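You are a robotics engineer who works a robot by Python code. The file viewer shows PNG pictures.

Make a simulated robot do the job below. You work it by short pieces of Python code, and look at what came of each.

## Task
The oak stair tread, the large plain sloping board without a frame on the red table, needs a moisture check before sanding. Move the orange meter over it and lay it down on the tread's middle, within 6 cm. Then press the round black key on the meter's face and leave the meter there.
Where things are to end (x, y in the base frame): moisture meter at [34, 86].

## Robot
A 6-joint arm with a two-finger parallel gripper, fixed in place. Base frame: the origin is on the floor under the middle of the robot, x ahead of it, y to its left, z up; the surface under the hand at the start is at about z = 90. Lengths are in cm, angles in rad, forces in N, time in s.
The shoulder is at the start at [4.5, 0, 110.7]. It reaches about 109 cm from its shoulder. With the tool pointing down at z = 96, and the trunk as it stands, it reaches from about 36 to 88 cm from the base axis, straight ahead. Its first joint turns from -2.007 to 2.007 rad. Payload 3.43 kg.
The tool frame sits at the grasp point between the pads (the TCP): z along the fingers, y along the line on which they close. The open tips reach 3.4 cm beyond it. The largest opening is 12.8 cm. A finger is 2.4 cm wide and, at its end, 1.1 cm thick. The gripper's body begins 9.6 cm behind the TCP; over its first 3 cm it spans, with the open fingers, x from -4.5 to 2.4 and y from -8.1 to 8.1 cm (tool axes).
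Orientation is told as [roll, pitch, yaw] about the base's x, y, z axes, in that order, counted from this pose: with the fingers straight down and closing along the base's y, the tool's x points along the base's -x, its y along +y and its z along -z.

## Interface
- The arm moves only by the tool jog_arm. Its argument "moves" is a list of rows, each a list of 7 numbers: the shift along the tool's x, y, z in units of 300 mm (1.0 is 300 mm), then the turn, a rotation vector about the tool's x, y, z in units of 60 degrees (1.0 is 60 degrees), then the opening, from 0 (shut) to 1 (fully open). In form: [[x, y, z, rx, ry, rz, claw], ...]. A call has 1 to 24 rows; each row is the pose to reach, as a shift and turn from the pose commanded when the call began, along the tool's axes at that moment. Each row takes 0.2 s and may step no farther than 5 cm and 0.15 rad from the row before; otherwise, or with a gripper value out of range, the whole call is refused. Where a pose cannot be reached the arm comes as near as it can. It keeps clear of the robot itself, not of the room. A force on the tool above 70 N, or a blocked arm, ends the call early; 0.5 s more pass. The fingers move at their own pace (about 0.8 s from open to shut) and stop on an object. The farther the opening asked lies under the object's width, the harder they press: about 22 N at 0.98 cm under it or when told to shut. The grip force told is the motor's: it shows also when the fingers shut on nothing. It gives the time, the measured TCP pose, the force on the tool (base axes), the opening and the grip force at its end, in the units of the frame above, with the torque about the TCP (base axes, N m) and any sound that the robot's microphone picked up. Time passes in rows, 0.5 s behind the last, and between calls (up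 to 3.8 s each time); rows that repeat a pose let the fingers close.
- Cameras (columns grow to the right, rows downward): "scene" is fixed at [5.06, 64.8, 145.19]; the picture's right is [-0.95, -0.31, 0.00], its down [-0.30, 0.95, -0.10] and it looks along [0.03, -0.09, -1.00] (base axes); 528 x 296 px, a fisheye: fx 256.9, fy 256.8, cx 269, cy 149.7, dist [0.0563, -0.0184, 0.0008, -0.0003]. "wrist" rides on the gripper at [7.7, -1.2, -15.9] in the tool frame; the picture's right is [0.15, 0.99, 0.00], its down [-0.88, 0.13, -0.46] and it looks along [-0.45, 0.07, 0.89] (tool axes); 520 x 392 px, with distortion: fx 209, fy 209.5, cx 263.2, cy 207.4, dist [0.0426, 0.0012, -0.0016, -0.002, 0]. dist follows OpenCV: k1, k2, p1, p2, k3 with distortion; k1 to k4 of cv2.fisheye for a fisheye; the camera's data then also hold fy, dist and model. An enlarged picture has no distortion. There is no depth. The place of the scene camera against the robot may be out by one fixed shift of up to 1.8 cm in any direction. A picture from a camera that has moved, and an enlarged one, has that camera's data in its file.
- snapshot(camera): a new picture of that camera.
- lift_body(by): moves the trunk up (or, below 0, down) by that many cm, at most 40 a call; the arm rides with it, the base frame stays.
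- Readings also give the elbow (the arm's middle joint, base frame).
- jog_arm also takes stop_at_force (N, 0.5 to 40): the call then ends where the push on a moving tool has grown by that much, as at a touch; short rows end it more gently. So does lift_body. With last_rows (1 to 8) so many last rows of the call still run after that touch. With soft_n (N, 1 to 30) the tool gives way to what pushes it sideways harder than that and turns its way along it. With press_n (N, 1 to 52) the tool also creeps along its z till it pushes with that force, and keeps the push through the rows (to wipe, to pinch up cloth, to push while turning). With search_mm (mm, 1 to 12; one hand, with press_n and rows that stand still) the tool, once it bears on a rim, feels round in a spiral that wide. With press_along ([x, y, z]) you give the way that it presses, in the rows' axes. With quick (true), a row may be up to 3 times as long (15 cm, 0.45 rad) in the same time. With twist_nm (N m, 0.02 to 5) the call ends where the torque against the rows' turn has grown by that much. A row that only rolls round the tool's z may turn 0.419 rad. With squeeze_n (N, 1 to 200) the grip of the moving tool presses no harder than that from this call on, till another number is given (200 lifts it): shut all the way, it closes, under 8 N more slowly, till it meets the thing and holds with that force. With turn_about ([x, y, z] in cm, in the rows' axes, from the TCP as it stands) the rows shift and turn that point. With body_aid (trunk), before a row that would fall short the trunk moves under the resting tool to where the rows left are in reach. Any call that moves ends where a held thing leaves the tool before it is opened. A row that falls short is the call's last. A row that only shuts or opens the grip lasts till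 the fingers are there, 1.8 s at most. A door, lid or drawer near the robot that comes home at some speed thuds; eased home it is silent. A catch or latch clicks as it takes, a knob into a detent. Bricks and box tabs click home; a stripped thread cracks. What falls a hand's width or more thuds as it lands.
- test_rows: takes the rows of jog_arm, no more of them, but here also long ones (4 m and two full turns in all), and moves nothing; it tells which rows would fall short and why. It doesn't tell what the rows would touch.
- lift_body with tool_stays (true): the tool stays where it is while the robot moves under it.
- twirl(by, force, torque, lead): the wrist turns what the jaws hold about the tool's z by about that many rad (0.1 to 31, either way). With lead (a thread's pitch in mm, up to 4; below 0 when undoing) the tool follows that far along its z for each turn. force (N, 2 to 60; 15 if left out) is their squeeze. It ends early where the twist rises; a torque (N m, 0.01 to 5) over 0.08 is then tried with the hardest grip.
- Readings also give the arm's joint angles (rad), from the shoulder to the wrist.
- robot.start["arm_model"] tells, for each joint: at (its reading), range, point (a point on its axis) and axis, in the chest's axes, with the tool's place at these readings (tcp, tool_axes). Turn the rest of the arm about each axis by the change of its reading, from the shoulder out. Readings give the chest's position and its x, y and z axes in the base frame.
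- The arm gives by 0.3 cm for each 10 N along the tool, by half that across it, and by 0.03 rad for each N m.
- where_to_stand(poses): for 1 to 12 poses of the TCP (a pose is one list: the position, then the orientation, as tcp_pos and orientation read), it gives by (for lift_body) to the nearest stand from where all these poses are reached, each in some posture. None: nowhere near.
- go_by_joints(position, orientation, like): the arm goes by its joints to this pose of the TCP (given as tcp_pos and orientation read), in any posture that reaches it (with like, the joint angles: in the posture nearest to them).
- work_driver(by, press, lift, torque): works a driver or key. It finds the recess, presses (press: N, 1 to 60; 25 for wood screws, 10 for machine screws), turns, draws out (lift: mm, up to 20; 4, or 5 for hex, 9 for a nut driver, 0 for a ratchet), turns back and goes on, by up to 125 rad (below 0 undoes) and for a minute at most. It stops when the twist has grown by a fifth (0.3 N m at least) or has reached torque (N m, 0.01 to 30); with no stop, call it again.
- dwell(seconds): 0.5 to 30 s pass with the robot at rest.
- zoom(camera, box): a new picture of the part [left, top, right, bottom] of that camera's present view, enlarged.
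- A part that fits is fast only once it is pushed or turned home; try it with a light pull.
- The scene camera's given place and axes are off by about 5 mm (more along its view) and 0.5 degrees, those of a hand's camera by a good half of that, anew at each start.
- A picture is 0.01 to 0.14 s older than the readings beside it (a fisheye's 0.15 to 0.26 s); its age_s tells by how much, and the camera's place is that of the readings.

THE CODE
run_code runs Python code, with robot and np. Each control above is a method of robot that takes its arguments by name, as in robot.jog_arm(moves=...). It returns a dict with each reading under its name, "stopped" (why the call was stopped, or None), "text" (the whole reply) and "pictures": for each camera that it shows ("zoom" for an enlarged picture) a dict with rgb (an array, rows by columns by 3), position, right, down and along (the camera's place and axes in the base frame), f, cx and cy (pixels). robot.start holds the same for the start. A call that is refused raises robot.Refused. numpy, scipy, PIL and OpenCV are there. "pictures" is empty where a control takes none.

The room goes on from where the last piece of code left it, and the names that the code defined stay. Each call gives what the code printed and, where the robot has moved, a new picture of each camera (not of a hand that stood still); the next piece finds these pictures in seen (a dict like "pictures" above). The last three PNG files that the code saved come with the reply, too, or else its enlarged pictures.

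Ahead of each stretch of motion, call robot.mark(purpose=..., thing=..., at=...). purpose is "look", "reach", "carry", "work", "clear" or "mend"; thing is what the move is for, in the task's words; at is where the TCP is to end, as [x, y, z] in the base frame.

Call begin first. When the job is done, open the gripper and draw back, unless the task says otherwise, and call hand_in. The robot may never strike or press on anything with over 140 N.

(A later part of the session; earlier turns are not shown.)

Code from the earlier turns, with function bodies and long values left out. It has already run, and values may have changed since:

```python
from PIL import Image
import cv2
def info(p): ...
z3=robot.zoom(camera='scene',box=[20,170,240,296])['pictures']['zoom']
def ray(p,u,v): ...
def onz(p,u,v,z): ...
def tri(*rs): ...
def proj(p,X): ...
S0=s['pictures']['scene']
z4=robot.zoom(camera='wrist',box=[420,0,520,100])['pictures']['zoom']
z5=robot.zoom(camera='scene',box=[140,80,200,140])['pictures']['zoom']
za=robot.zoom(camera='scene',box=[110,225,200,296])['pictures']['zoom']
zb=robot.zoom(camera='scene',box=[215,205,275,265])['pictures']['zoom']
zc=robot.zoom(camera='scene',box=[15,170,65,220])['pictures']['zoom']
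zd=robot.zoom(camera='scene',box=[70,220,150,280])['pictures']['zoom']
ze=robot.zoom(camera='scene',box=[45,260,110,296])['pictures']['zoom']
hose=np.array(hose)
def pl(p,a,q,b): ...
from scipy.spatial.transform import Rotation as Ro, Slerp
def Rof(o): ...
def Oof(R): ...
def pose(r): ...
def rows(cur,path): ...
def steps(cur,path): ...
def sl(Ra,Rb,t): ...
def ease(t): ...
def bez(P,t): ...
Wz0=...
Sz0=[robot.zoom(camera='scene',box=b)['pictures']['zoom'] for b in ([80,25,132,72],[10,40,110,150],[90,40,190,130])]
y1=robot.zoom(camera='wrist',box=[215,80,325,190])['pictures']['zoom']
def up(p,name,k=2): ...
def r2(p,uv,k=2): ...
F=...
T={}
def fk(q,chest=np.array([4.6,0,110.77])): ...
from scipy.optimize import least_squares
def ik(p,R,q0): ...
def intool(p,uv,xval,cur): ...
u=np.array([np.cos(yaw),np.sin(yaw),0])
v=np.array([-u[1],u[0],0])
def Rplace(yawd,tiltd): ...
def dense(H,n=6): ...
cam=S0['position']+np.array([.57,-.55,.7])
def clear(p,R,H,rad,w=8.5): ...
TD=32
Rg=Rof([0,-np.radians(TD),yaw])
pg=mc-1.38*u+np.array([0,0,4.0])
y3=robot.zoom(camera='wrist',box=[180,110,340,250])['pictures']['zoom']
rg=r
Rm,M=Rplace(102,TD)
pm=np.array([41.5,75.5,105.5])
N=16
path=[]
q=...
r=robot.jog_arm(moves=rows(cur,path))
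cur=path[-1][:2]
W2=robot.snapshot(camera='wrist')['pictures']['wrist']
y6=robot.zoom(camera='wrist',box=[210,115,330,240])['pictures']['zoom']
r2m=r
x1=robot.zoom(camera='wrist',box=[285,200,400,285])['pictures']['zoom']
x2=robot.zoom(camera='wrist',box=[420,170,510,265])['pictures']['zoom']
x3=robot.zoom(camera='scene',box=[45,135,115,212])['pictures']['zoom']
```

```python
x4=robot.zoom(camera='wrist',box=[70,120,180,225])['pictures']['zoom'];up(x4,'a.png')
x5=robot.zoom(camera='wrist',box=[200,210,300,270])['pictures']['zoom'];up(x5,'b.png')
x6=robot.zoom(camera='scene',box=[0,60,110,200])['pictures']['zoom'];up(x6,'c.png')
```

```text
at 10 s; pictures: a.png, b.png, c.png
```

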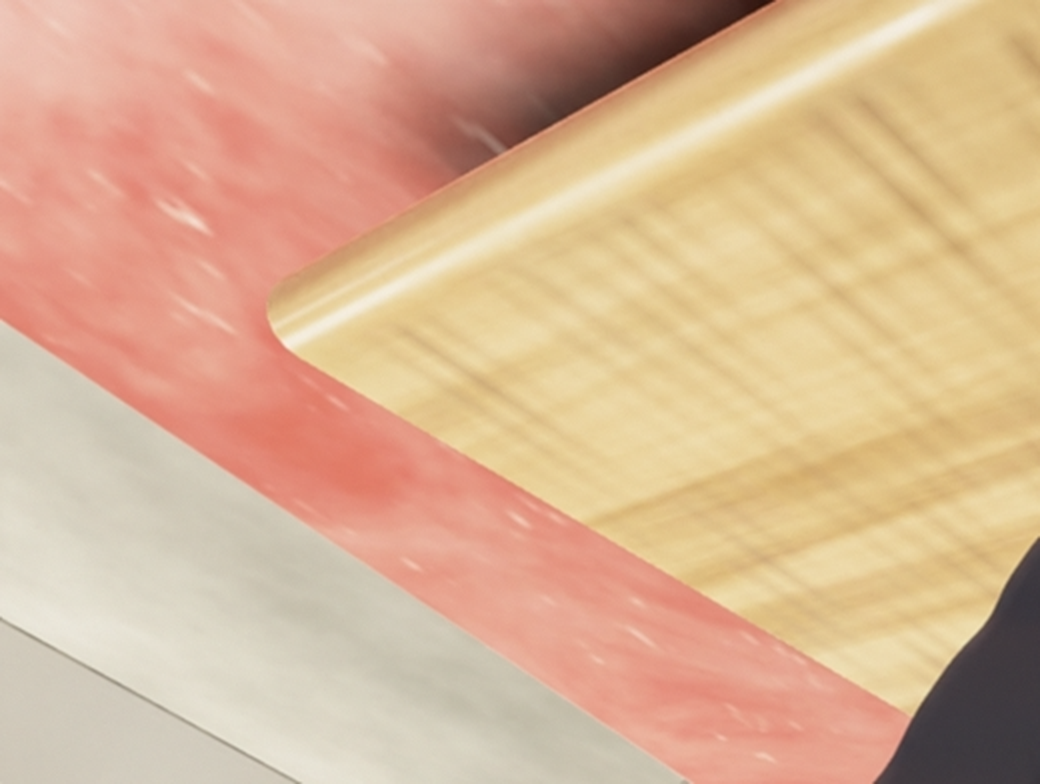

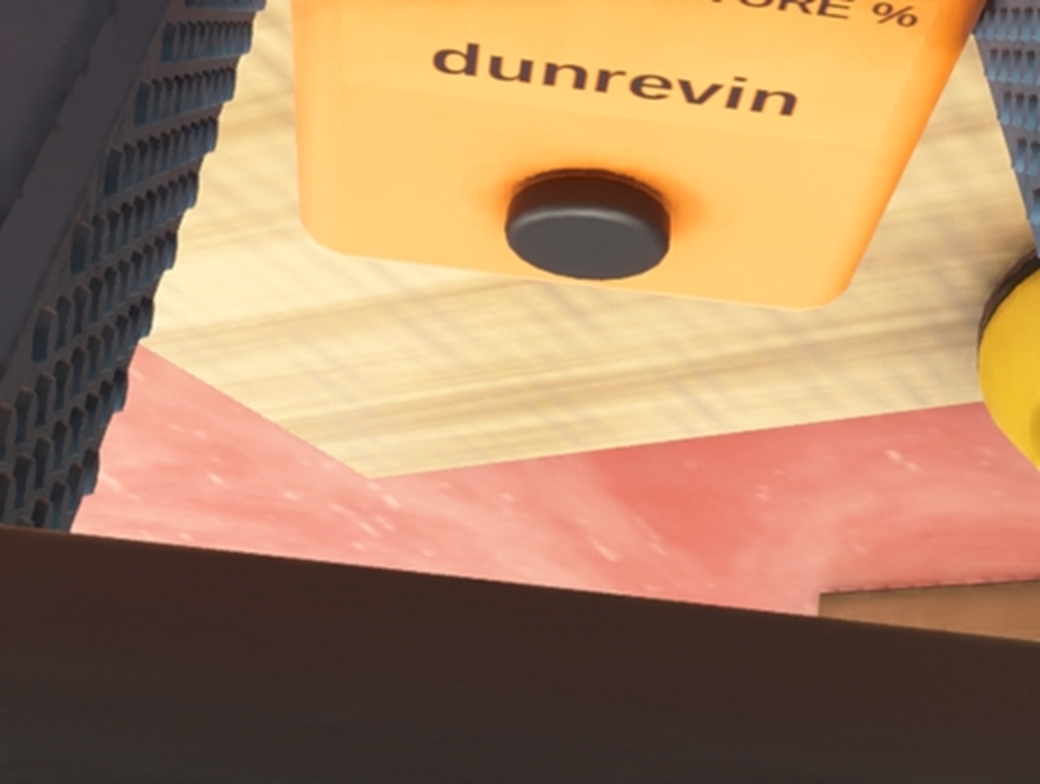

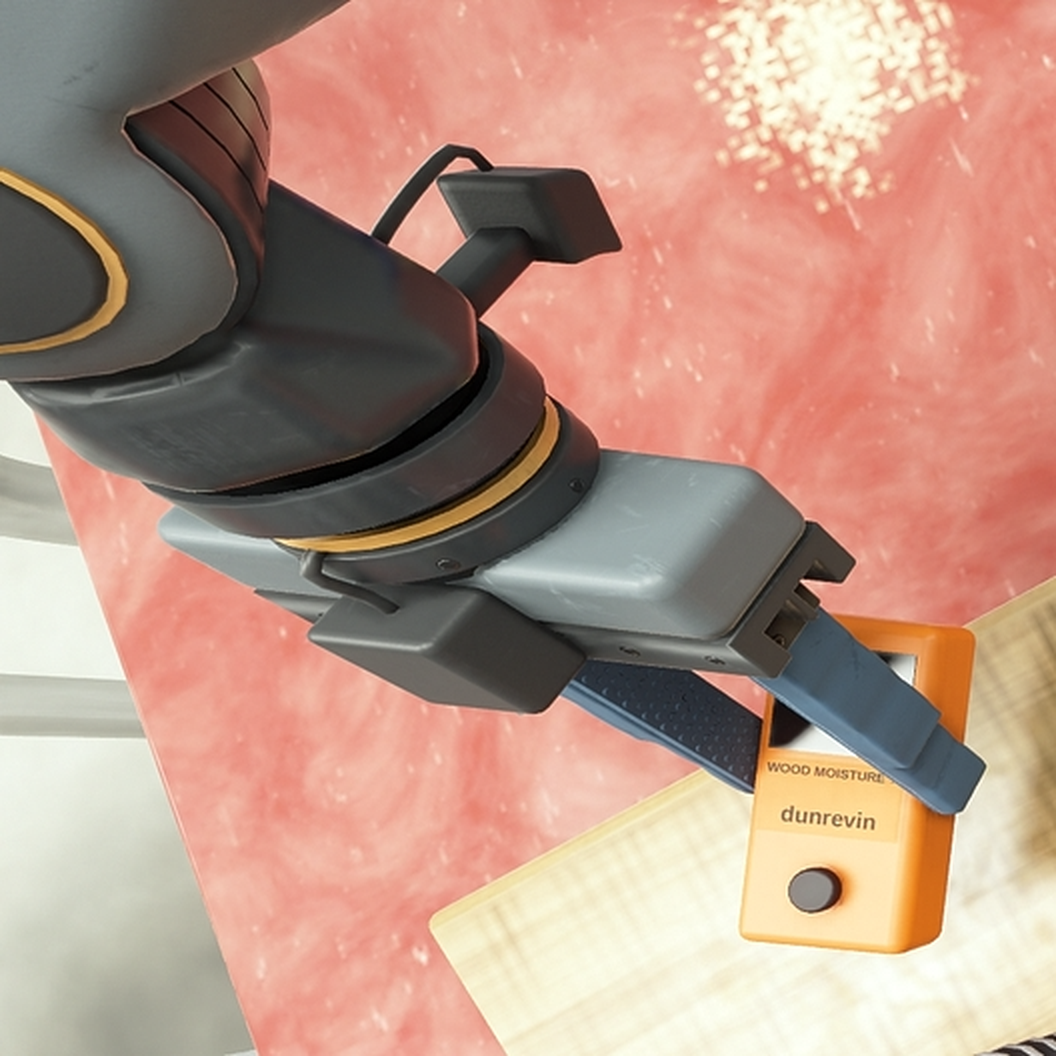

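```python
obs={n:[(y1,a,2),(Wz0[0],b,2),(Sz0[0],c,2)] for n,(a,b,c) in F.items() if n!='sp2'}
obs['d1'].append((y3,(190,137),1));obs['d2'].append((y3,(386,164),1));obs['d3'].append((y3,(348,251),1));obs['key'].append((y3,(251,321),1))
obs.update({'B':[(x2,(559,408),2),(zb,(319,303),1)],'sp3':[(x4,(185,215),2),(zc,(181,287),1)],
'hk':[(y6,(435,688),2),(x3,(491,716),2)],'h2':[(y6,(735,334),2),(x3,(711,235),2)],'h4':[(y6,(294,484),2),(x3,(407,423),2)],
'mark':[(x1,(733,270),2),(za,(439,227),1)]})
def isscene(p): return abs(p['position'][2]-145.19)<.01
def cray(p,uv,k,th):
    o,d=r2(p,uv,k);A=np.stack([p['right'],p['down'],p['along']],1)
    if isscene(p): return o+th[:3],Ro.from_rotvec(th[3:6]).apply(d)
    return o+A@th[6:9],Ro.from_rotvec(A@th[9:12]).apply(d)
def res(th,show=False):
    out=[];P={}
    for n,L in obs.items():
        rs=[cray(p,uv,k,th) for p,uv,k in L];X,e=tri(*rs);P[n]=X
        for o,d in rs: out+=list(np.cross(X-o,d)/0.06)
        if show: print(n,X,e)
    out+=[(P['sp1'][2]-P['sp3'][2])/.1,(P['sp1'][2]-90)/.4]
    out+=[(np.linalg.norm(P['hk']-P['h2'])-np.linalg.norm(P['key']-P['d2']))/.04]
    return np.r_[out,th[:3]/1.1,th[3:6]/.008,th[6:9]/.25,th[9:]/.005]
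th=least_squares(res,np.zeros(12)).x;print(th[:3],np.degrees(th[3:6]),th[6:9],np.degrees(th[9:]));res(th,True)
def cpl(a,b):
    o,d1=cray(*a,th);_,d2=cray(*b,th);n=np.cross(d1,d2);return o,n/np.linalg.norm(n)
def hit(rr,plane): o,d=rr;return o+d*((plane[0]-o)@plane[1])/(d@plane[1])
Pe=cpl((zc,(197,270),1),(zc,(353,527),1))
E=[hit(cray(*a,th),Pe) for a in [(x4,(305,360),2),(x4,(908,713),2),(x5,(372,478),2)]];print(np.array(E))
Pf=cpl((zb,(146,0),1),(zb,(319,303),1))
E2=[hit(cray(*a,th),Pf) for a in [(x2,(559,408),2),(x2,(770,0),2)]];print(np.array(E2))
Pg=cpl((z5,(300,222),1),(zb,(319,303),1))
E3=[hit(cray(*a,th),Pg) for a in [(z4,(325,133),1),(z4,(492,0),1)]];print(np.array(E3))
A=np.array(E+E2+E3);c=np.linalg.lstsq(np.c_[A[:,:2]-[34,86],np.ones(len(A))],A[:,2],rcond=None)[0];print(c*[100,100,1],np.c_[A[:,:2]-[34,86],np.ones(len(A))]@c-A[:,2])
camS=S0['position']+th[:3];hoseC=Ro.from_rotvec(th[3:6]).apply(hose)
im=cv2.resize(x1['rgb'],None,fx=2,fy=2)
for D,col in ((2.9,(255,0,0)),(3.05,(0,255,0)),(3.2,(0,0,255))):
    for X in (camS+hoseC*D)[:5]:
        uv=proj(x1,X)[0]*2;dep=(X-x1['position'])@x1['along'];cv2.circle(im,tuple(int(a) for a in uv),int(2*x1['f']*D/2/dep),col,2)
Image.fromarray(im).save('a.png')
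```

```text
[-0.64 -0.52  0.98] [ 0.13 -0.22  0.55] [ 0.17 -0.3  -0.04] [-0.16  0.08  0.04]
d1 [54.49 41.76 92.52] [0.02, 0.0, 0.04, 0.06]
d2 [51.09 45.66 92.47] [0.03, 0.01, 0.02, 0.05]
d3 [54.28 48.48 92.51] [0.03, 0.01, 0.02, 0.04]
key [60.04 50.08 92.89] [0.06, 0.02, 0.03, 0.03]
sp1 [57.58 39.61 89.78] [0.04, 0.03, 0.04]
pct [55.03 48.8  92.47] [0.02, 0.02, 0.01]
B [ 3.75 79.3  91.34] [0.01, 0.01]
sp3 [69.94 96.24 89.79] [0.02, 0.02]
hk [ 40.02  81.08 103.83] [0.04, 0.04]
h2 [ 39.51  71.09 104.02] [0.01, 0.01]
h4 [ 43.68  76.37 104.09] [0.03, 0.03]
mark [16.36 88.94 92.51] [0.0, 0.0]
[[ 62.95  91.56  95.86]
 [ 51.39 102.37  93.83]
 [ 36.27 116.48  91.18]]
[[ 3.79 79.27 91.37]
 [14.08 69.98 92.91]]
[[30.43 55.16 95.89]
 [25.94 59.23 95.15]]
[ 9.5  -8.56 93.58] [-0.    0.    0.   -0.08  0.15 -0.01 -0.05]
at 10 s; pictures: a.png
```

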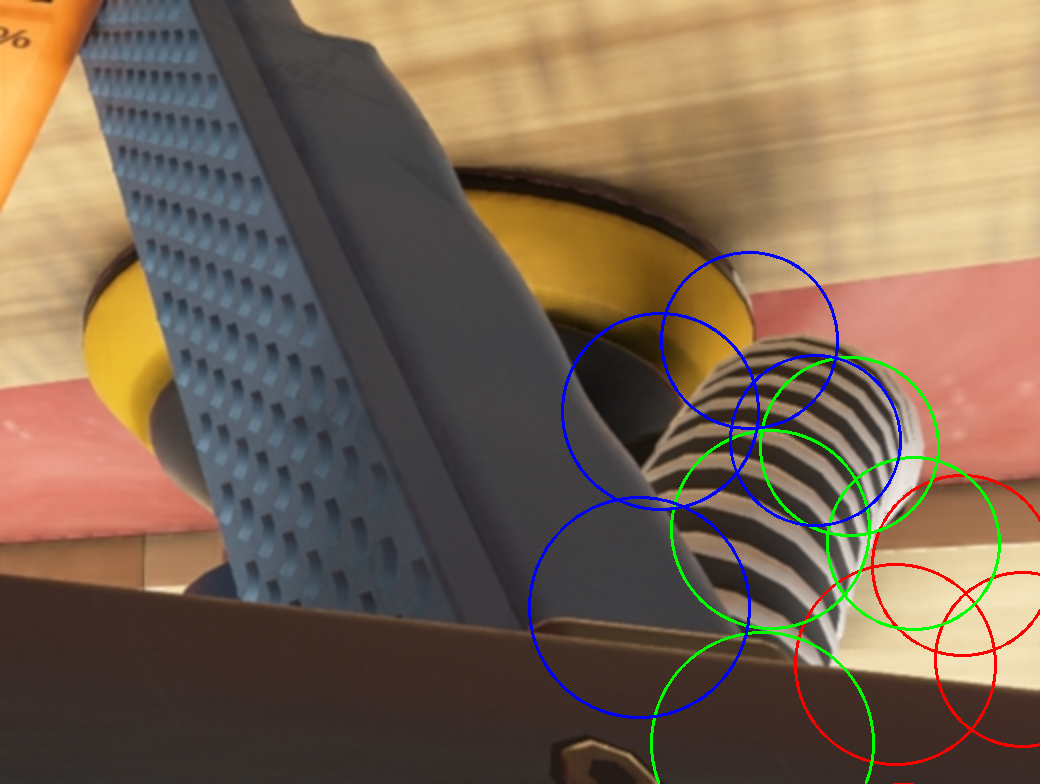

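```python
nT=np.array([-0.093,0.084,1]);nT/=np.linalg.norm(nT)
def ztread(x,y): return 93.58+0.095*(x-34)-0.0856*(y-86)
HS=np.concatenate([dense(camS+hoseC*D) for D in (3.0,3.1,3.2)])
def clear(p,R,w):
    X=(HS-p)@R;best=1e9
    for lo,hi in [([-1.4,-w/2-1.8,-11],[1.4,w/2+1.8,3.4]),([-2.4,-6.4,-16],[2.4,6.4,-9.6]),([-4.6,-2.5,-17],[0,2.5,-11]),([2,-4,-19],[10,2,-14])]:
        best=min(best,np.linalg.norm(np.maximum(np.maximum(np.array(lo)-X,X-np.array(hi)),0),axis=1).min())
    best=min(best,(np.linalg.norm(X-np.c_[np.zeros((len(X),2)),np.clip(X[:,2],-27,-18)],axis=1)-5.5).min())
    return round(float(best-1.55),1)
G=pose(rg)
mbot=G[1].T@(np.array([56.87,47.08,89.8])-G[0]);print(mbot)
tip=np.array([1.15,0,3.35])
for cx,cy in ((34,86),(35,85.5),(36,85.5),(36,84.5)):
  for yd in (100,108,115):
    R,M=Rplace(yd,TD);cb=np.array([cx,cy,ztread(cx,cy)]);p=cb-R@mbot
    q,e=ik(p,R,np.array([-1.2,1,0,.8,0,.7,0]));o=[(cx,cy),yd,'elbow',round(q[3],2),clear(p,R,8.3),clear(p+3*nT,R,8.3)]
    for tp in (42,48):
        Rp,_=Rplace(yd,tp);pp=cb+4.35*M[:,0]+3.1*nT-Rp@tip
        q,e=ik(pp,Rp,np.array([-1.2,1,0,.8,0,.7,0]));o+=['|',round(q[3],2),clear(pp,Rp,0),clear(pp+1.5*nT,Rp,0)]
    print(*o)
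```

```text
[0.98 0.06 4.34]
(34, 86) 100 elbow 0.84 0.7 -0.1 | 0.79 -1.2 -1.2 | 0.94 -0.3 -1.0
(34, 86) 108 elbow 0.74 1.7 0.9 | 0.69 -0.5 -0.8 | 0.85 0.4 -0.2
(34, 86) 115 elbow 0.62 2.6 1.6 | 0.56 0.1 -0.5 | 0.74 1.1 0.5
(35, 85.5) 100 elbow 0.85 1.7 0.9 | 0.8 -0.2 -0.3 | 0.95 0.7 0.0
(35, 85.5) 108 elbow 0.75 2.8 2.0 | 0.7 0.5 0.0 | 0.85 1.5 0.8
(35, 85.5) 115 elbow 0.62 3.7 2.6 | 0.56 1.1 0.6 | 0.74 2.2 1.6
(36, 85.5) 100 elbow 0.82 2.6 1.7 | 0.77 0.8 0.7 | 0.92 1.5 0.9
(36, 85.5) 108 elbow 0.71 3.6 2.8 | 0.66 1.4 1.0 | 0.82 2.3 1.7
(36, 85.5) 115 elbow 0.57 4.5 3.6 | 0.51 1.9 1.5 | 0.7 3.0 2.4
(36, 84.5) 100 elbow 0.88 3.1 2.3 | 0.84 0.9 0.6 | 0.98 1.9 1.2
(36, 84.5) 108 elbow 0.79 4.2 3.2 | 0.74 1.6 1.2 | 0.88 2.7 2.1
(36, 84.5) 115 elbow 0.67 5.0 3.7 | 0.62 2.2 1.8 | 0.77 3.4 2.9
at 10 s; pictures: none, as the robot has not moved
```

```python
cab=[]
for (p,uv,dep) in [(zd,(400,305),42),(zd,(350,265),40.5),(zd,(280,272),38),(zd,(200,310),35),(zd,(140,360),33),(ze,(300,350),28.5)]:
    o,d=cray(p,uv,1,th);cab.append(d/(d@S0['along'])*dep)
cab=np.array(cab);print(camS+cab)
HS=np.concatenate([dense(camS+hoseC*D) for D in (3.0,3.1,3.2)]+[dense(camS+cab*k) for k in (.96,1,1.03)])
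cx,cy=36.2,85.0
for yd in (100,104,108):
    R,M=Rplace(yd,TD);cb=np.array([cx,cy,ztread(cx,cy)]);p=cb-R@mbot
    print(yd,p,clear(p,R,8.3),clear(p+3*nT,R,8.3))
    for yp,tp in ((108,45),(114,45),(114,48),(120,48)):
        Rp,_=Rplace(yp,tp);pp=cb+4.35*M[:,0]+3.1*nT-Rp@tip
        q,e=ik(pp,Rp,np.array([-1.2,1,0,.8,0,.7,0]));print('   ',yp,tp,q,clear(pp,Rp,0),clear(pp+1.5*nT,Rp,0))
Rl,Ml=Rplace(104,TD);pl_=cb-Rl@mbot
ph=pl_+1.2*nT
N=8
path=[(bez([cur[0],ph+np.array([0.8,-1.2,4]),ph],ease(i/N)),sl(cur[1],Rl,ease(i/N)),0) for i in range(1,N+1)]
for p,R,g in path:
    b=p+R@mbot;print(p,clear(p,R,6.6),round(b[2]-ztread(*b[:2]),1))
print(robot.test_rows(moves=rows(cur,path))['text'])
```

```text
[[ 24.27  90.18 102.15]
 [ 26.06  88.34 103.89]
 [ 27.25  87.99 106.47]
 [ 27.76  88.33 109.46]
 [ 27.84  89.21 111.39]
 [ 25.32  91.73 115.61]]
100 [36.13 83.93 98.19] 3.0 2.1
    108 45 [-1.13  1.09 -0.    0.74  0.57  0.83 -1.07] 2.6 2.1
    114 45 [-1.11  1.17  0.    0.59  0.59  0.97 -1.14] 3.4 3.1
    114 48 [-1.1   1.14 -0.    0.68  0.67  0.91 -1.22] 3.9 3.5
    120 48 [-1.09  1.25 -0.    0.46  0.66  1.08 -1.24] 4.9 4.5
104 [36.23 83.95 98.2 ] 3.5 2.7
    108 45 [-1.13  1.09  0.    0.76  0.57  0.82 -1.07] 2.3 1.8
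    114 45 [-1.11  1.16 -0.    0.62  0.59  0.96 -1.14] 3.2 2.8
    114 48 [-1.1   1.13  0.    0.7   0.68  0.9  -1.23] 3.7 3.2
    120 48 [-1.09  1.23  0.    0.49  0.67  1.07 -1.25] 4.6 4.2
108 [36.32 83.98 98.21] 4.0 3.2
    108 45 [-1.13  1.08  0.    0.78  0.57  0.82 -1.08] 2.1 1.6
    114 45 [-1.12  1.15  0.    0.64  0.59  0.95 -1.15] 2.9 2.5
    114 48 [-1.11  1.12 -0.    0.72  0.68  0.89 -1.23] 3.5 3.0
    120 48 [-1.09  1.21 -0.    0.53  0.67  1.05 -1.26] 4.4 4.0
[ 40.76  76.69 105.13] 9.7 5.9
[ 39.79  78.23 104.57] 8.4 5.5
[ 38.78  79.85 103.82] 7.1 5.0
[ 37.86  81.31 102.92] 5.9 4.3
[ 37.12  82.49 101.93] 4.8 3.5
[ 36.6   83.31 100.94] 3.7 2.7
[ 36.28  83.81 100.05] 3.2 1.8
[36.12 84.05 99.39] 3.1 1.2
every row is in reach
at 10 s; pictures: scene, wrist
```

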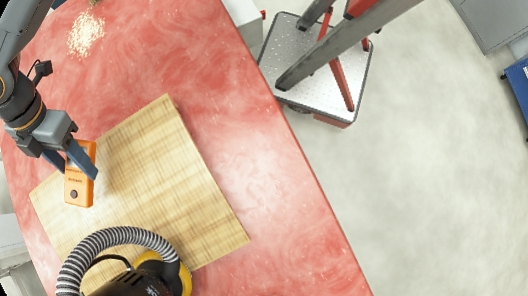

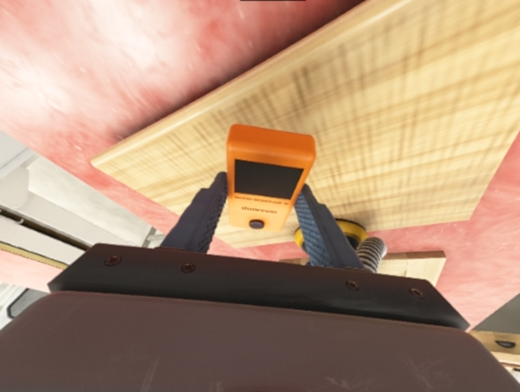

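```python
robot.mark(purpose='carry',thing='moisture meter',at=[float(x) for x in pl_])
r=robot.jog_arm(moves=rows(cur,path));print(r['text'])
cur=path[-1][:2]
if r['stopped'] is None and np.linalg.norm(r['force'])<5:
    path=[(ph-nT*d,Rl,0) for d in (0.3,0.55,0.75,0.9,1.05,1.2,1.35,1.5,1.65,1.8)]
    r=robot.jog_arm(moves=rows(cur,path),stop_at_force=3.5);print(r['text'])
y7=robot.zoom(camera='wrist',box=[210,115,330,240])['pictures']['zoom'];up(y7,'a.png')
y8=robot.zoom(camera='scene',box=[50,140,160,250])['pictures']['zoom'];up(y8,'b.png')
```

```text
time: 11.7
tcp_pos: [35.93, 84.08, 99.57]
orientation: [-0.079, -0.455, 1.859]
force: [0.1, -0.1, -1.6]
torque: [-0.05, -0.01, -0.06]
grip_width: 6.56
gripper_force: 21.9
joint angles: [-1.148, 1.035, 0.0, 0.792, 0.284, 0.93, -0.819]
elbow: [20.04, 34.93, 128.73]
joints allow a turn about the tool's z of: [3.84, -2.094]
trunk travel left (down, up): [-62.2, 16.8]
chest position: [4.6, 0.01, 110.77]
chest axes: [[1.0, 0.0, 0.0], [0.0, 1.0, -0.0002], [0.0, 0.0002, 1.0]]
time: 14.2
tcp_pos: [36.15, 83.82, 98.14]
orientation: [-0.078, -0.464, 1.858]
force: [0.1, 1.1, -1.7]
torque: [-0.03, 0.0, -0.01]
grip_width: 6.56
gripper_force: 22.1
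joint angles: [-1.145, 1.038, 0.0, 0.819, 0.3, 0.897, -0.838]
elbow: [20.22, 34.83, 128.51]
joints allow a turn about the tool's z of: [3.84, -2.094]
trunk travel left (down, up): [-62.2, 16.8]
chest position: [4.6, 0.01, 110.77]
chest axes: [[1.0, 0.0, 0.0], [0.0, 1.0, -0.0003], [0.0, 0.0003, 1.0]]
stopped in row 10: the force on the tool changed by as much as was asked; the commanded pose now lies on the row's line, as far along as the tool got
at 14 s; pictures: scene, wrist, a.png, b.png
```

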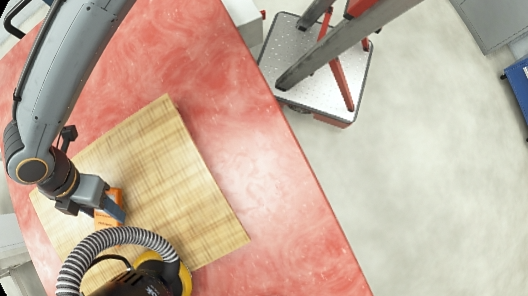

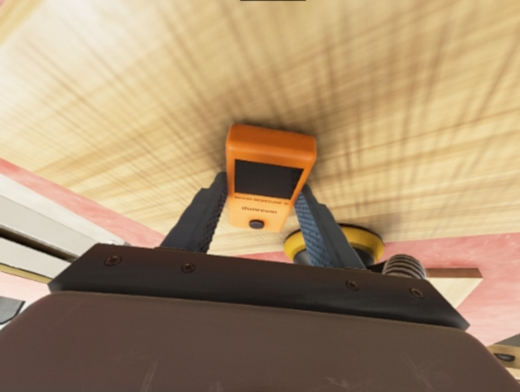

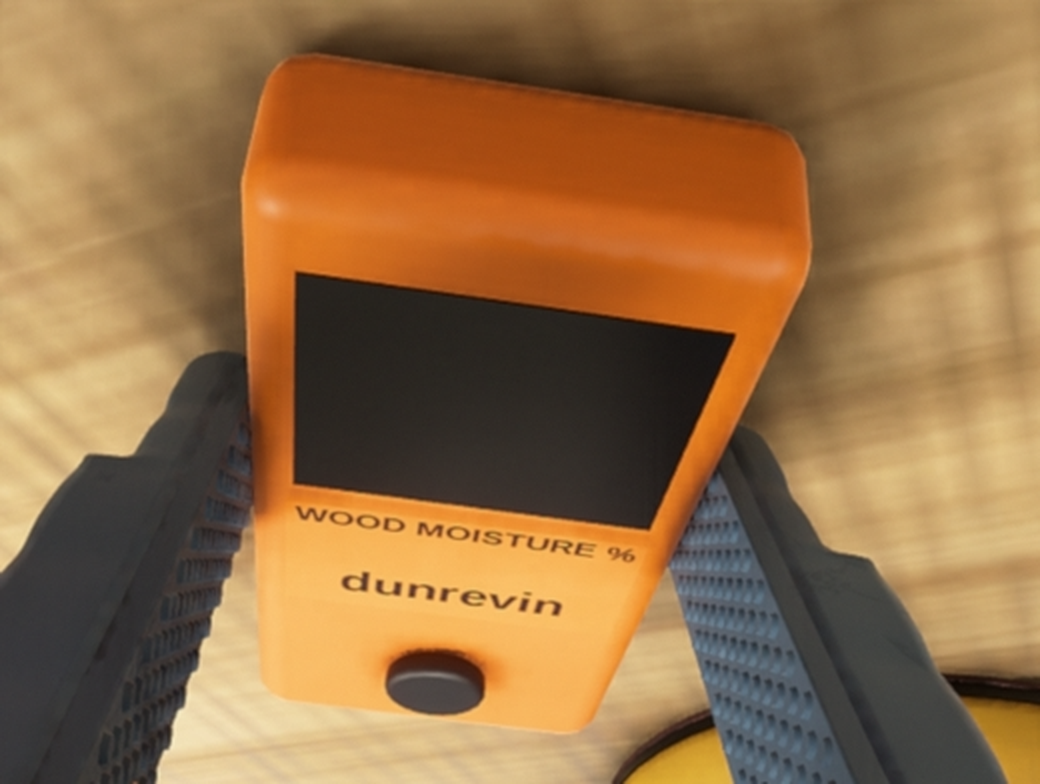

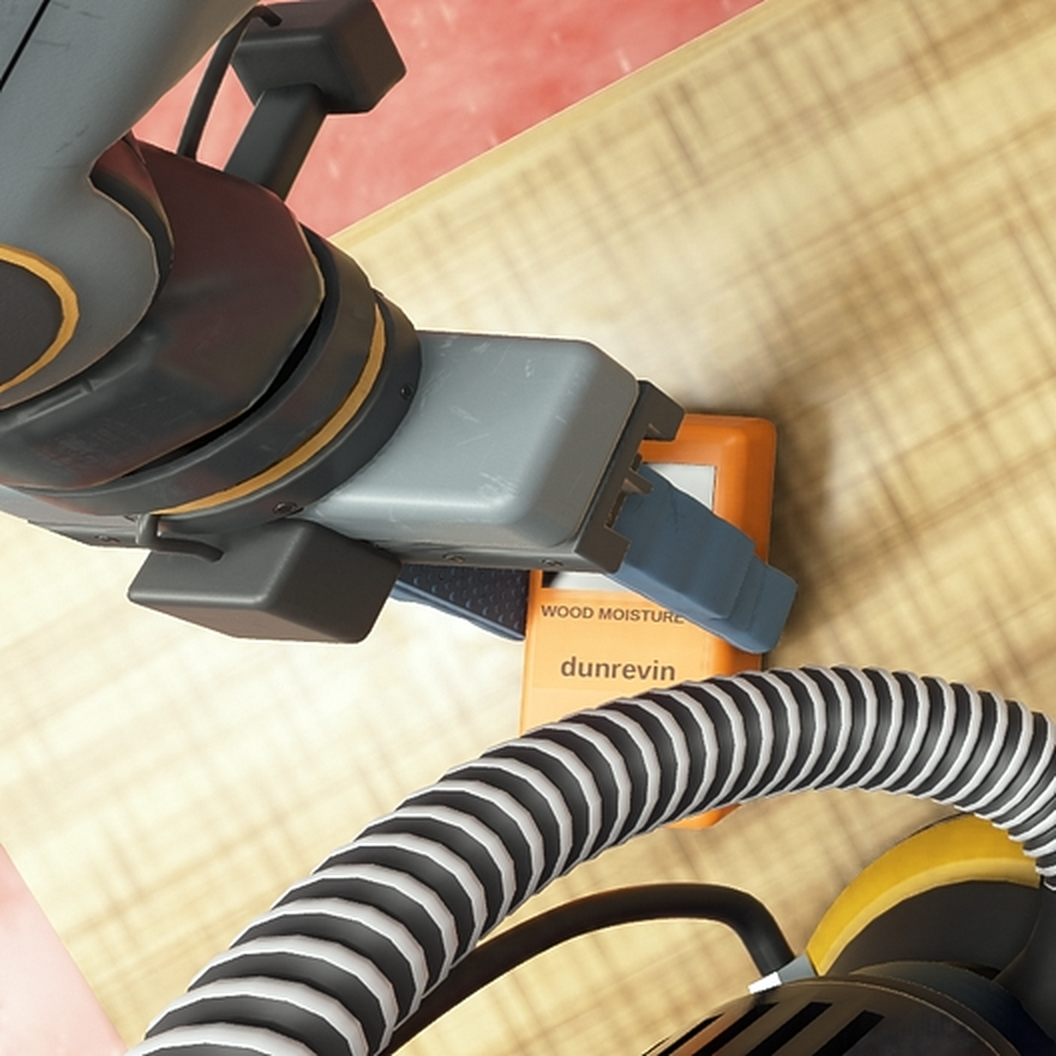

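```python
rl=r;Lp=pose(rl)
W3=robot.snapshot(camera='wrist')['pictures']['wrist']
def corr(p):
    p=dict(p);A=np.stack([p['right'],p['down'],p['along']],1)
    if isscene(p): p['position']=p['position']+th[:3];Q=Ro.from_rotvec(th[3:6])
    else: p['position']=p['position']+A@th[6:9];Q=Ro.from_rotvec(A@th[9:12])
    for k in ('right','down','along'): p[k]=Q.apply(np.array(p[k]))
    return p
def ortho(p,x0,y0,dz,h=3.5):
    xs,ys=np.meshgrid(np.arange(x0-h,x0+h,.07),np.arange(y0-h,y0+h,.07))
    uv=proj(corr(p),np.c_[xs.ravel(),ys.ravel(),(ztread(xs,ys)+dz).ravel()]).astype(np.float32)
    g=cv2.remap(p['rgb'].mean(2).astype(np.float32),uv[:,0].reshape(xs.shape),uv[:,1].reshape(xs.shape),cv2.INTER_LINEAR)
    g=cv2.GaussianBlur(g,(0,0),1.5)-cv2.GaussianBlur(g,(0,0),8);return (g-g.mean())/g.std()
for x0,y0 in ((28,80),(33,74),(46,82),(26,74)):
    dzs=np.arange(-1,1.01,.05)
    for nm,o in (('wrist',W2),('scene',z3)):
        sc=[(ortho(W3,x0,y0,d)*ortho(o,x0,y0,d)).mean() for d in dzs];print(x0,y0,nm,round(dzs[np.argmax(sc)],2),round(float(max(sc)),2))
Mg=np.stack([u,v,[0,0,1]],1);Mn=Lp[1]@G[1].T@Mg;b=Lp[0]+Lp[1]@mbot
for a_,b_ in ((6,3),(6,-3),(-6,3),(-6,-3)):
    X=b+Mn@[a_,b_,0];print(X,round(X[2]-ztread(*X[:2]),2))
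Hp=pose(r2m);kt=Hp[1].T@(np.array([40.02,81.08,103.83])-Hp[0]);print(kt,G[1].T@(np.array([60.04,50.08,92.89])-G[0]),G[1].T@(T['key']-G[0]))
key=Lp[0]+Lp[1]@kt;print(key,b)
```

```text
28 80 wrist -0.05 0.84
28 80 scene -0.25 0.82
33 74 wrist 0.0 0.24
33 74 scene -0.25 0.36
46 82 wrist -0.05 0.11
46 82 scene -0.55 0.43
26 74 wrist -0.3 0.23
26 74 scene -0.25 0.24
[31.76 89.95 93.04] 0.01
[37.55 91.46 93.46] 0.01
[34.68 78.37 94.18] -0.11
[40.47 79.87 94.61] -0.11
[-4.41  0.13  4.18] [-4.35  0.22  4.05] [-4.39 -0.01  3.71]
[34.69 89.45 96.38] [36.11 84.91 93.82]
at 14 s; pictures: none, as the robot has not moved
```

```python
dd=(ph-Lp[0])@nT;cur=((ph-nT*dd),Rl.copy());print(cur[0],Lp[0])
t0=cur[0]+cur[1]@tip
N=10;path=[];q=np.array(r['joint angles'])
for i in range(1,N+1):
    t=ease(i/N)
    tp=bez([t0,t0+6*nT,key+2.2*nT-2.5*Mn[:,0],key+1.1*nT],t)
    R,_=Rplace(104+9*np.clip((t-.25)/.75,0,1),32+14*min(1,t*1.2))
    hgt=(tp-b)@nT
    g=0.66 if i<5 else 0.0
    path.append((tp-R@tip,R,g));q,e=ik(path[-1][0],R,q)
    print(Mn.T@(tp-b),g,clear(path[-1][0],R,8.4 if i<8 else 4),q)
print(steps(cur,path),robot.test_rows(moves=rows(cur,path))['text'])
```

```text
[36.23 83.95 98.14] [36.15 83.82 98.14]
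[-0.56 -0.17  1.8 ] 0.66 3.3 [-1.15  1.03 -0.    0.82  0.31  0.9  -0.84]
[-0.42 -0.16  2.98] 0.66 3.1 [-1.14  1.01 -0.    0.83  0.33  0.89 -0.86]
[-0.11 -0.14  4.02] 0.66 3.0 [-1.14  0.99 -0.    0.85  0.37  0.87 -0.88]
[ 0.38 -0.11  4.74] 0.66 2.8 [-1.13  0.99  0.    0.85  0.42  0.87 -0.94]
[ 1.03 -0.07  5.09] 0.0 2.7 [-1.13  1.    0.    0.84  0.47  0.86 -1.  ]
[ 1.79 -0.02  5.11] 0.0 2.4 [-1.12  1.01 -0.    0.83  0.53  0.86 -1.06]
[2.6  0.01 4.91] 0.0 2.1 [-1.12  1.03  0.    0.81  0.58  0.86 -1.11]
[3.36 0.04 4.61] 0.0 3.0 [-1.11  1.06  0.    0.78  0.62  0.87 -1.16]
[4.02 0.05 4.32] 0.0 2.8 [-1.12  1.09  0.    0.72  0.61  0.9  -1.15]
[4.5  0.05 4.11] 0.0 2.7 [-1.12  1.12  0.    0.67  0.61  0.92 -1.15]
(np.float64(1.1589824062068221), 0.04462747858301275) every row is in reach
at 14 s; pictures: scene, wrist
```

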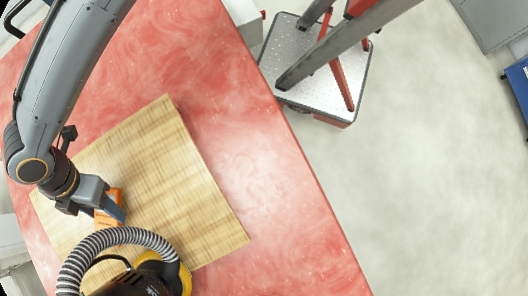

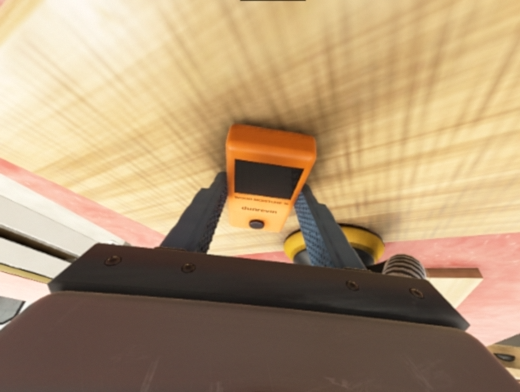

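```python
N=9;path=[];q=np.array(r['joint angles'])
for i in range(1,N+1):
    t=ease(i/N)
    tp=bez([t0,t0+5.8*nT,key+1.8*nT-2.5*Mn[:,0],key+1.0*nT],t)
    R,_=Rplace(104+12*np.clip((t-.2)/.7,0,1),32+16*min(1,t*1.2))
    path.append((tp-R@tip,R,0.66 if i<4 else 0.0));q,e=ik(path[-1][0],R,q)
    print(Mn.T@(tp-b),path[-1][2],clear(path[-1][0],R,8.4 if i<6 else 4),q)
robot.mark(purpose='clear',thing='moisture meter',at=[float(x) for x in cur[0]])
r=robot.jog_arm(moves=[[0,0,0,0,0,0,0.66]]);print(r['text'])
y9=robot.zoom(camera='wrist',box=[210,115,330,240])['pictures']['zoom'];up(y9,'a.png')
if r['grip_width']>8:
    robot.mark(purpose='reach',thing='round black key',at=[float(x) for x in path[-1][0]])
    r=robot.jog_arm(moves=rows(cur,path));print(r['text']);cur=path[-1][:2]
    ya=robot.zoom(camera='wrist',box=[205,90,325,215])['pictures']['zoom'];up(ya,'b.png')
    yb=robot.zoom(camera='scene',box=[50,140,160,250])['pictures']['zoom'];up(yb,'c.png')
```

```text
[-0.55 -0.17  1.89] 0.66 3.4 [-1.14  1.03  0.    0.82  0.31  0.9  -0.84]
[-0.36 -0.16  3.13] 0.66 3.2 [-1.14  1.   -0.    0.85  0.35  0.87 -0.87]
[ 0.03 -0.13  4.13] 0.66 3.0 [-1.13  0.99  0.    0.86  0.41  0.87 -0.94]
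[ 0.65 -0.09  4.72] 0.0 2.9 [-1.12  1.    0.    0.85  0.48  0.87 -1.02]
[ 1.44 -0.04  4.88] 0.0 2.9 [-1.11  1.02  0.    0.83  0.55  0.88 -1.11]
[2.33 0.   4.74] 0.0 3.5 [-1.1   1.05  0.    0.79  0.62  0.89 -1.19]
[3.2  0.03 4.47] 0.0 3.4 [-1.1   1.08  0.    0.75  0.68  0.91 -1.25]
[3.95 0.05 4.19] 0.0 3.3 [-1.1   1.12  0.    0.68  0.68  0.95 -1.24]
[4.49 0.05 4.01] 0.0 3.2 [-1.1   1.15  0.    0.64  0.67  0.96 -1.23]
time: 14.7
tcp_pos: [36.15, 83.85, 98.25]
orientation: [-0.079, -0.453, 1.859]
force: [0.9, 0.6, 0.3]
mean force: [0.02, 0.08, -0.55]
torque: [0.01, -0.01, -0.01]
grip_width: 8.48
gripper_force: 0.1
joint angles: [-1.147, 1.042, 0.0, 0.808, 0.29, 0.908, -0.831]
elbow: [20.31, 34.83, 128.35]
joints allow a turn about the tool's z of: [3.84, -2.094]
trunk travel left (down, up): [-62.2, 16.8]
chest position: [4.6, -0.0, 110.77]
chest axes: [[1.0, 0.0, 0.0], [0.0, 1.0, -0.0002], [0.0, 0.0002, 1.0]]
time: 17.0
tcp_pos: [35.03, 88.16, 100.6]
orientation: [-0.069, -0.724, 2.075]
force: [-0.2, -0.5, -0.2]
torque: [-0.04, 0.0, 0.02]
grip_width: 0.0
gripper_force: 15.6
joint angles: [-1.1, 1.134, 0.0, 0.66, 0.675, 0.949, -1.241]
elbow: [22.55, 35.22, 124.62]
joints allow a turn about the tool's z of: [4.189, -1.745]
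trunk travel left (down, up): [-62.2, 16.8]
chest position: [4.59, -0.0, 110.77]
chest axes: [[1.0, 0.0, 0.0], [0.0, 1.0, -0.0001], [0.0, 0.0001, 1.0]]
at 17 s; pictures: scene, wrist, a.png, b.png, c.png
```

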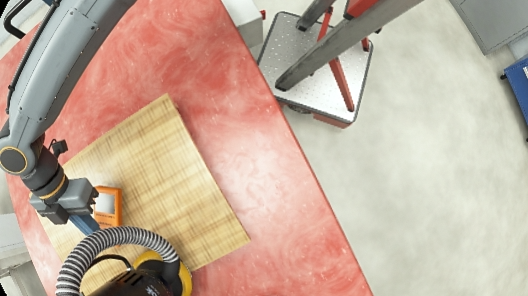

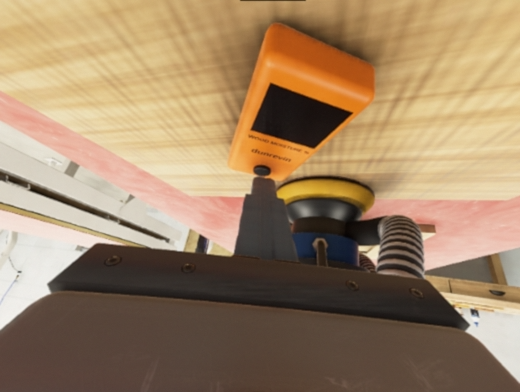

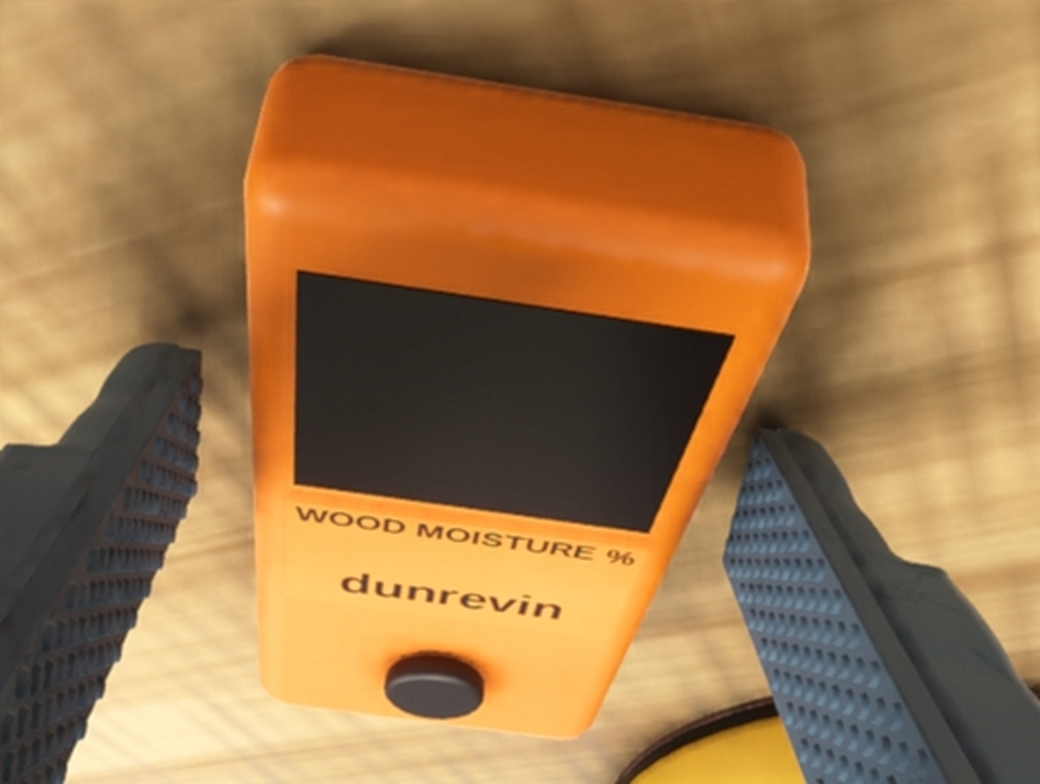

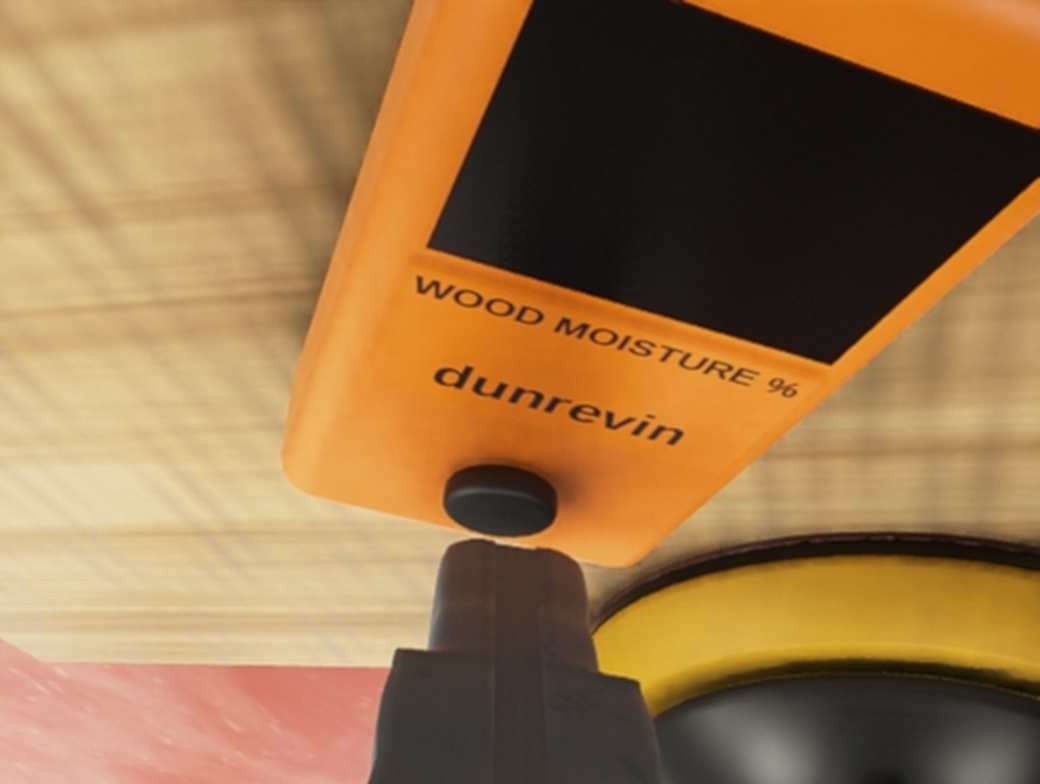

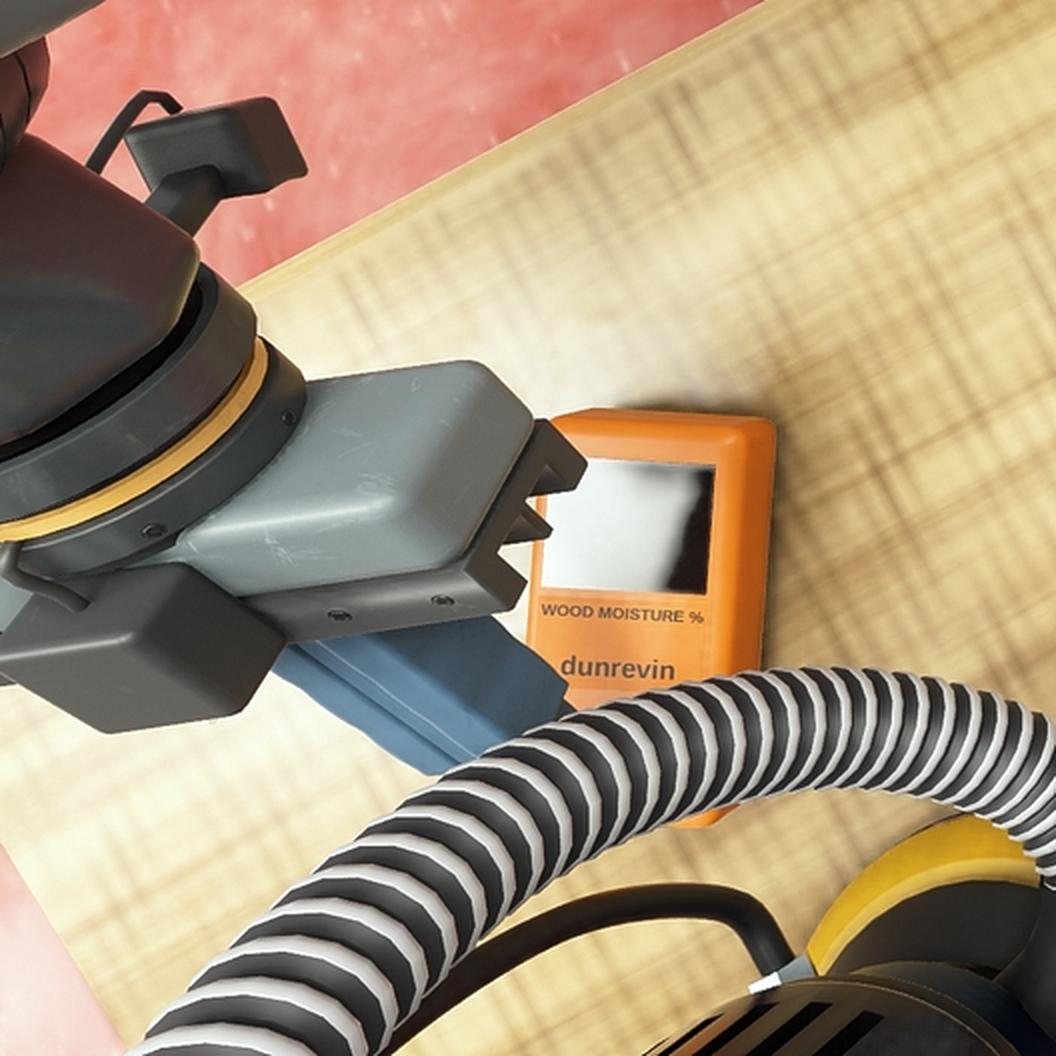

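```python
P=pose(r);tp=P[0]+P[1]@tip
print('tip',tp,'px',proj(corr(ya),tp)*2,'key px',proj(corr(ya),key)*2)
X,e=tri(cray(y9,(435,693),2,th),cray(ya,(499,510),2,th));print(X,e,key)
print('tip-key in meter axes',Mn.T@(tp-key),Mn.T@(tp-X))
print('by plane',hit(cray(ya,(499,510),2,th),(key,nT)))
print('d4',tri(cray(y9,(294,484),2,th),cray(ya,(426,247),2,th)),Lp[0]+Lp[1]@(Hp[1].T@(np.array([43.68,76.37,104.09])-Hp[0])))
print('d3',tri(cray(y9,(649,531),2,th),cray(ya,(832,364),2,th),cray(yb,(708,594),2,th)))
print('cmd tip',cur[0]+cur[1]@tip,cur[0],P[0])
```

```text
tip [34.58 89.46 97.33] px [[498.13 556.93]] key px [[501.3  500.36]]
[34.85 89.15 96.65] [0.09, 0.09] [34.69 89.45 96.38]
tip-key in meter axes [-0.06  0.04  0.96] [0.29 0.14 0.73]
by plane [34.55 89.77 96.34]
d4 (array([38.63, 84.63, 97.  ]), [0.08, 0.08]) [38.52 84.88 96.66]
d3 (array([33.48, 83.68, 96.28]), [0.11, 0.12, 0.06])
cmd tip [34.6  89.54 97.37] [ 35.06  88.26 100.64] [ 35.03  88.16 100.6 ]
at 17 s; pictures: none, as the robot has not moved
```

```python
robot.mark(purpose='work',thing='round black key',at=[float(x) for x in cur[0]-1.1*nT])
ds=[0.3,0.55,0.72,0.87,1.0,1.13,1.26,1.39,1.52,1.65,1.78,1.9, 1.9,1.2,0.4]
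path=[(cur[0]-nT*d,cur[1],0) for d in ds]
r=robot.jog_arm(moves=rows(cur,path),stop_at_force=7,last_rows=3);print(r['text'])
yc=robot.zoom(camera='wrist',box=[205,20,385,200])['pictures']['zoom'];up(yc,'b.png')
yd_=robot.zoom(camera='scene',box=[50,140,160,250])['pictures']['zoom'];up(yd_,'c.png')
```

```text
time: 20.1
tcp_pos: [35.08, 88.26, 101.23]
orientation: [-0.069, -0.721, 2.077]
force: [0.0, 0.2, 0.7]
torque: [-0.03, 0.02, 0.04]
grip_width: 0.0
gripper_force: 16.2
joint angles: [-1.101, 1.133, 0.0, 0.649, 0.667, 0.96, -1.229]
elbow: [22.62, 35.72, 124.8]
joints allow a turn about the tool's z of: [4.189, -1.745]
a touch in row 8; it went on from row 13
trunk travel left (down, up): [-62.2, 16.8]
chest position: [4.6, -0.0, 110.77]
chest axes: [[1.0, 0.0, 0.0], [0.0, 1.0, -0.0002], [0.0, 0.0002, 1.0]]
heard: click
at 20 s; pictures: scene, wrist, b.png, c.png
```

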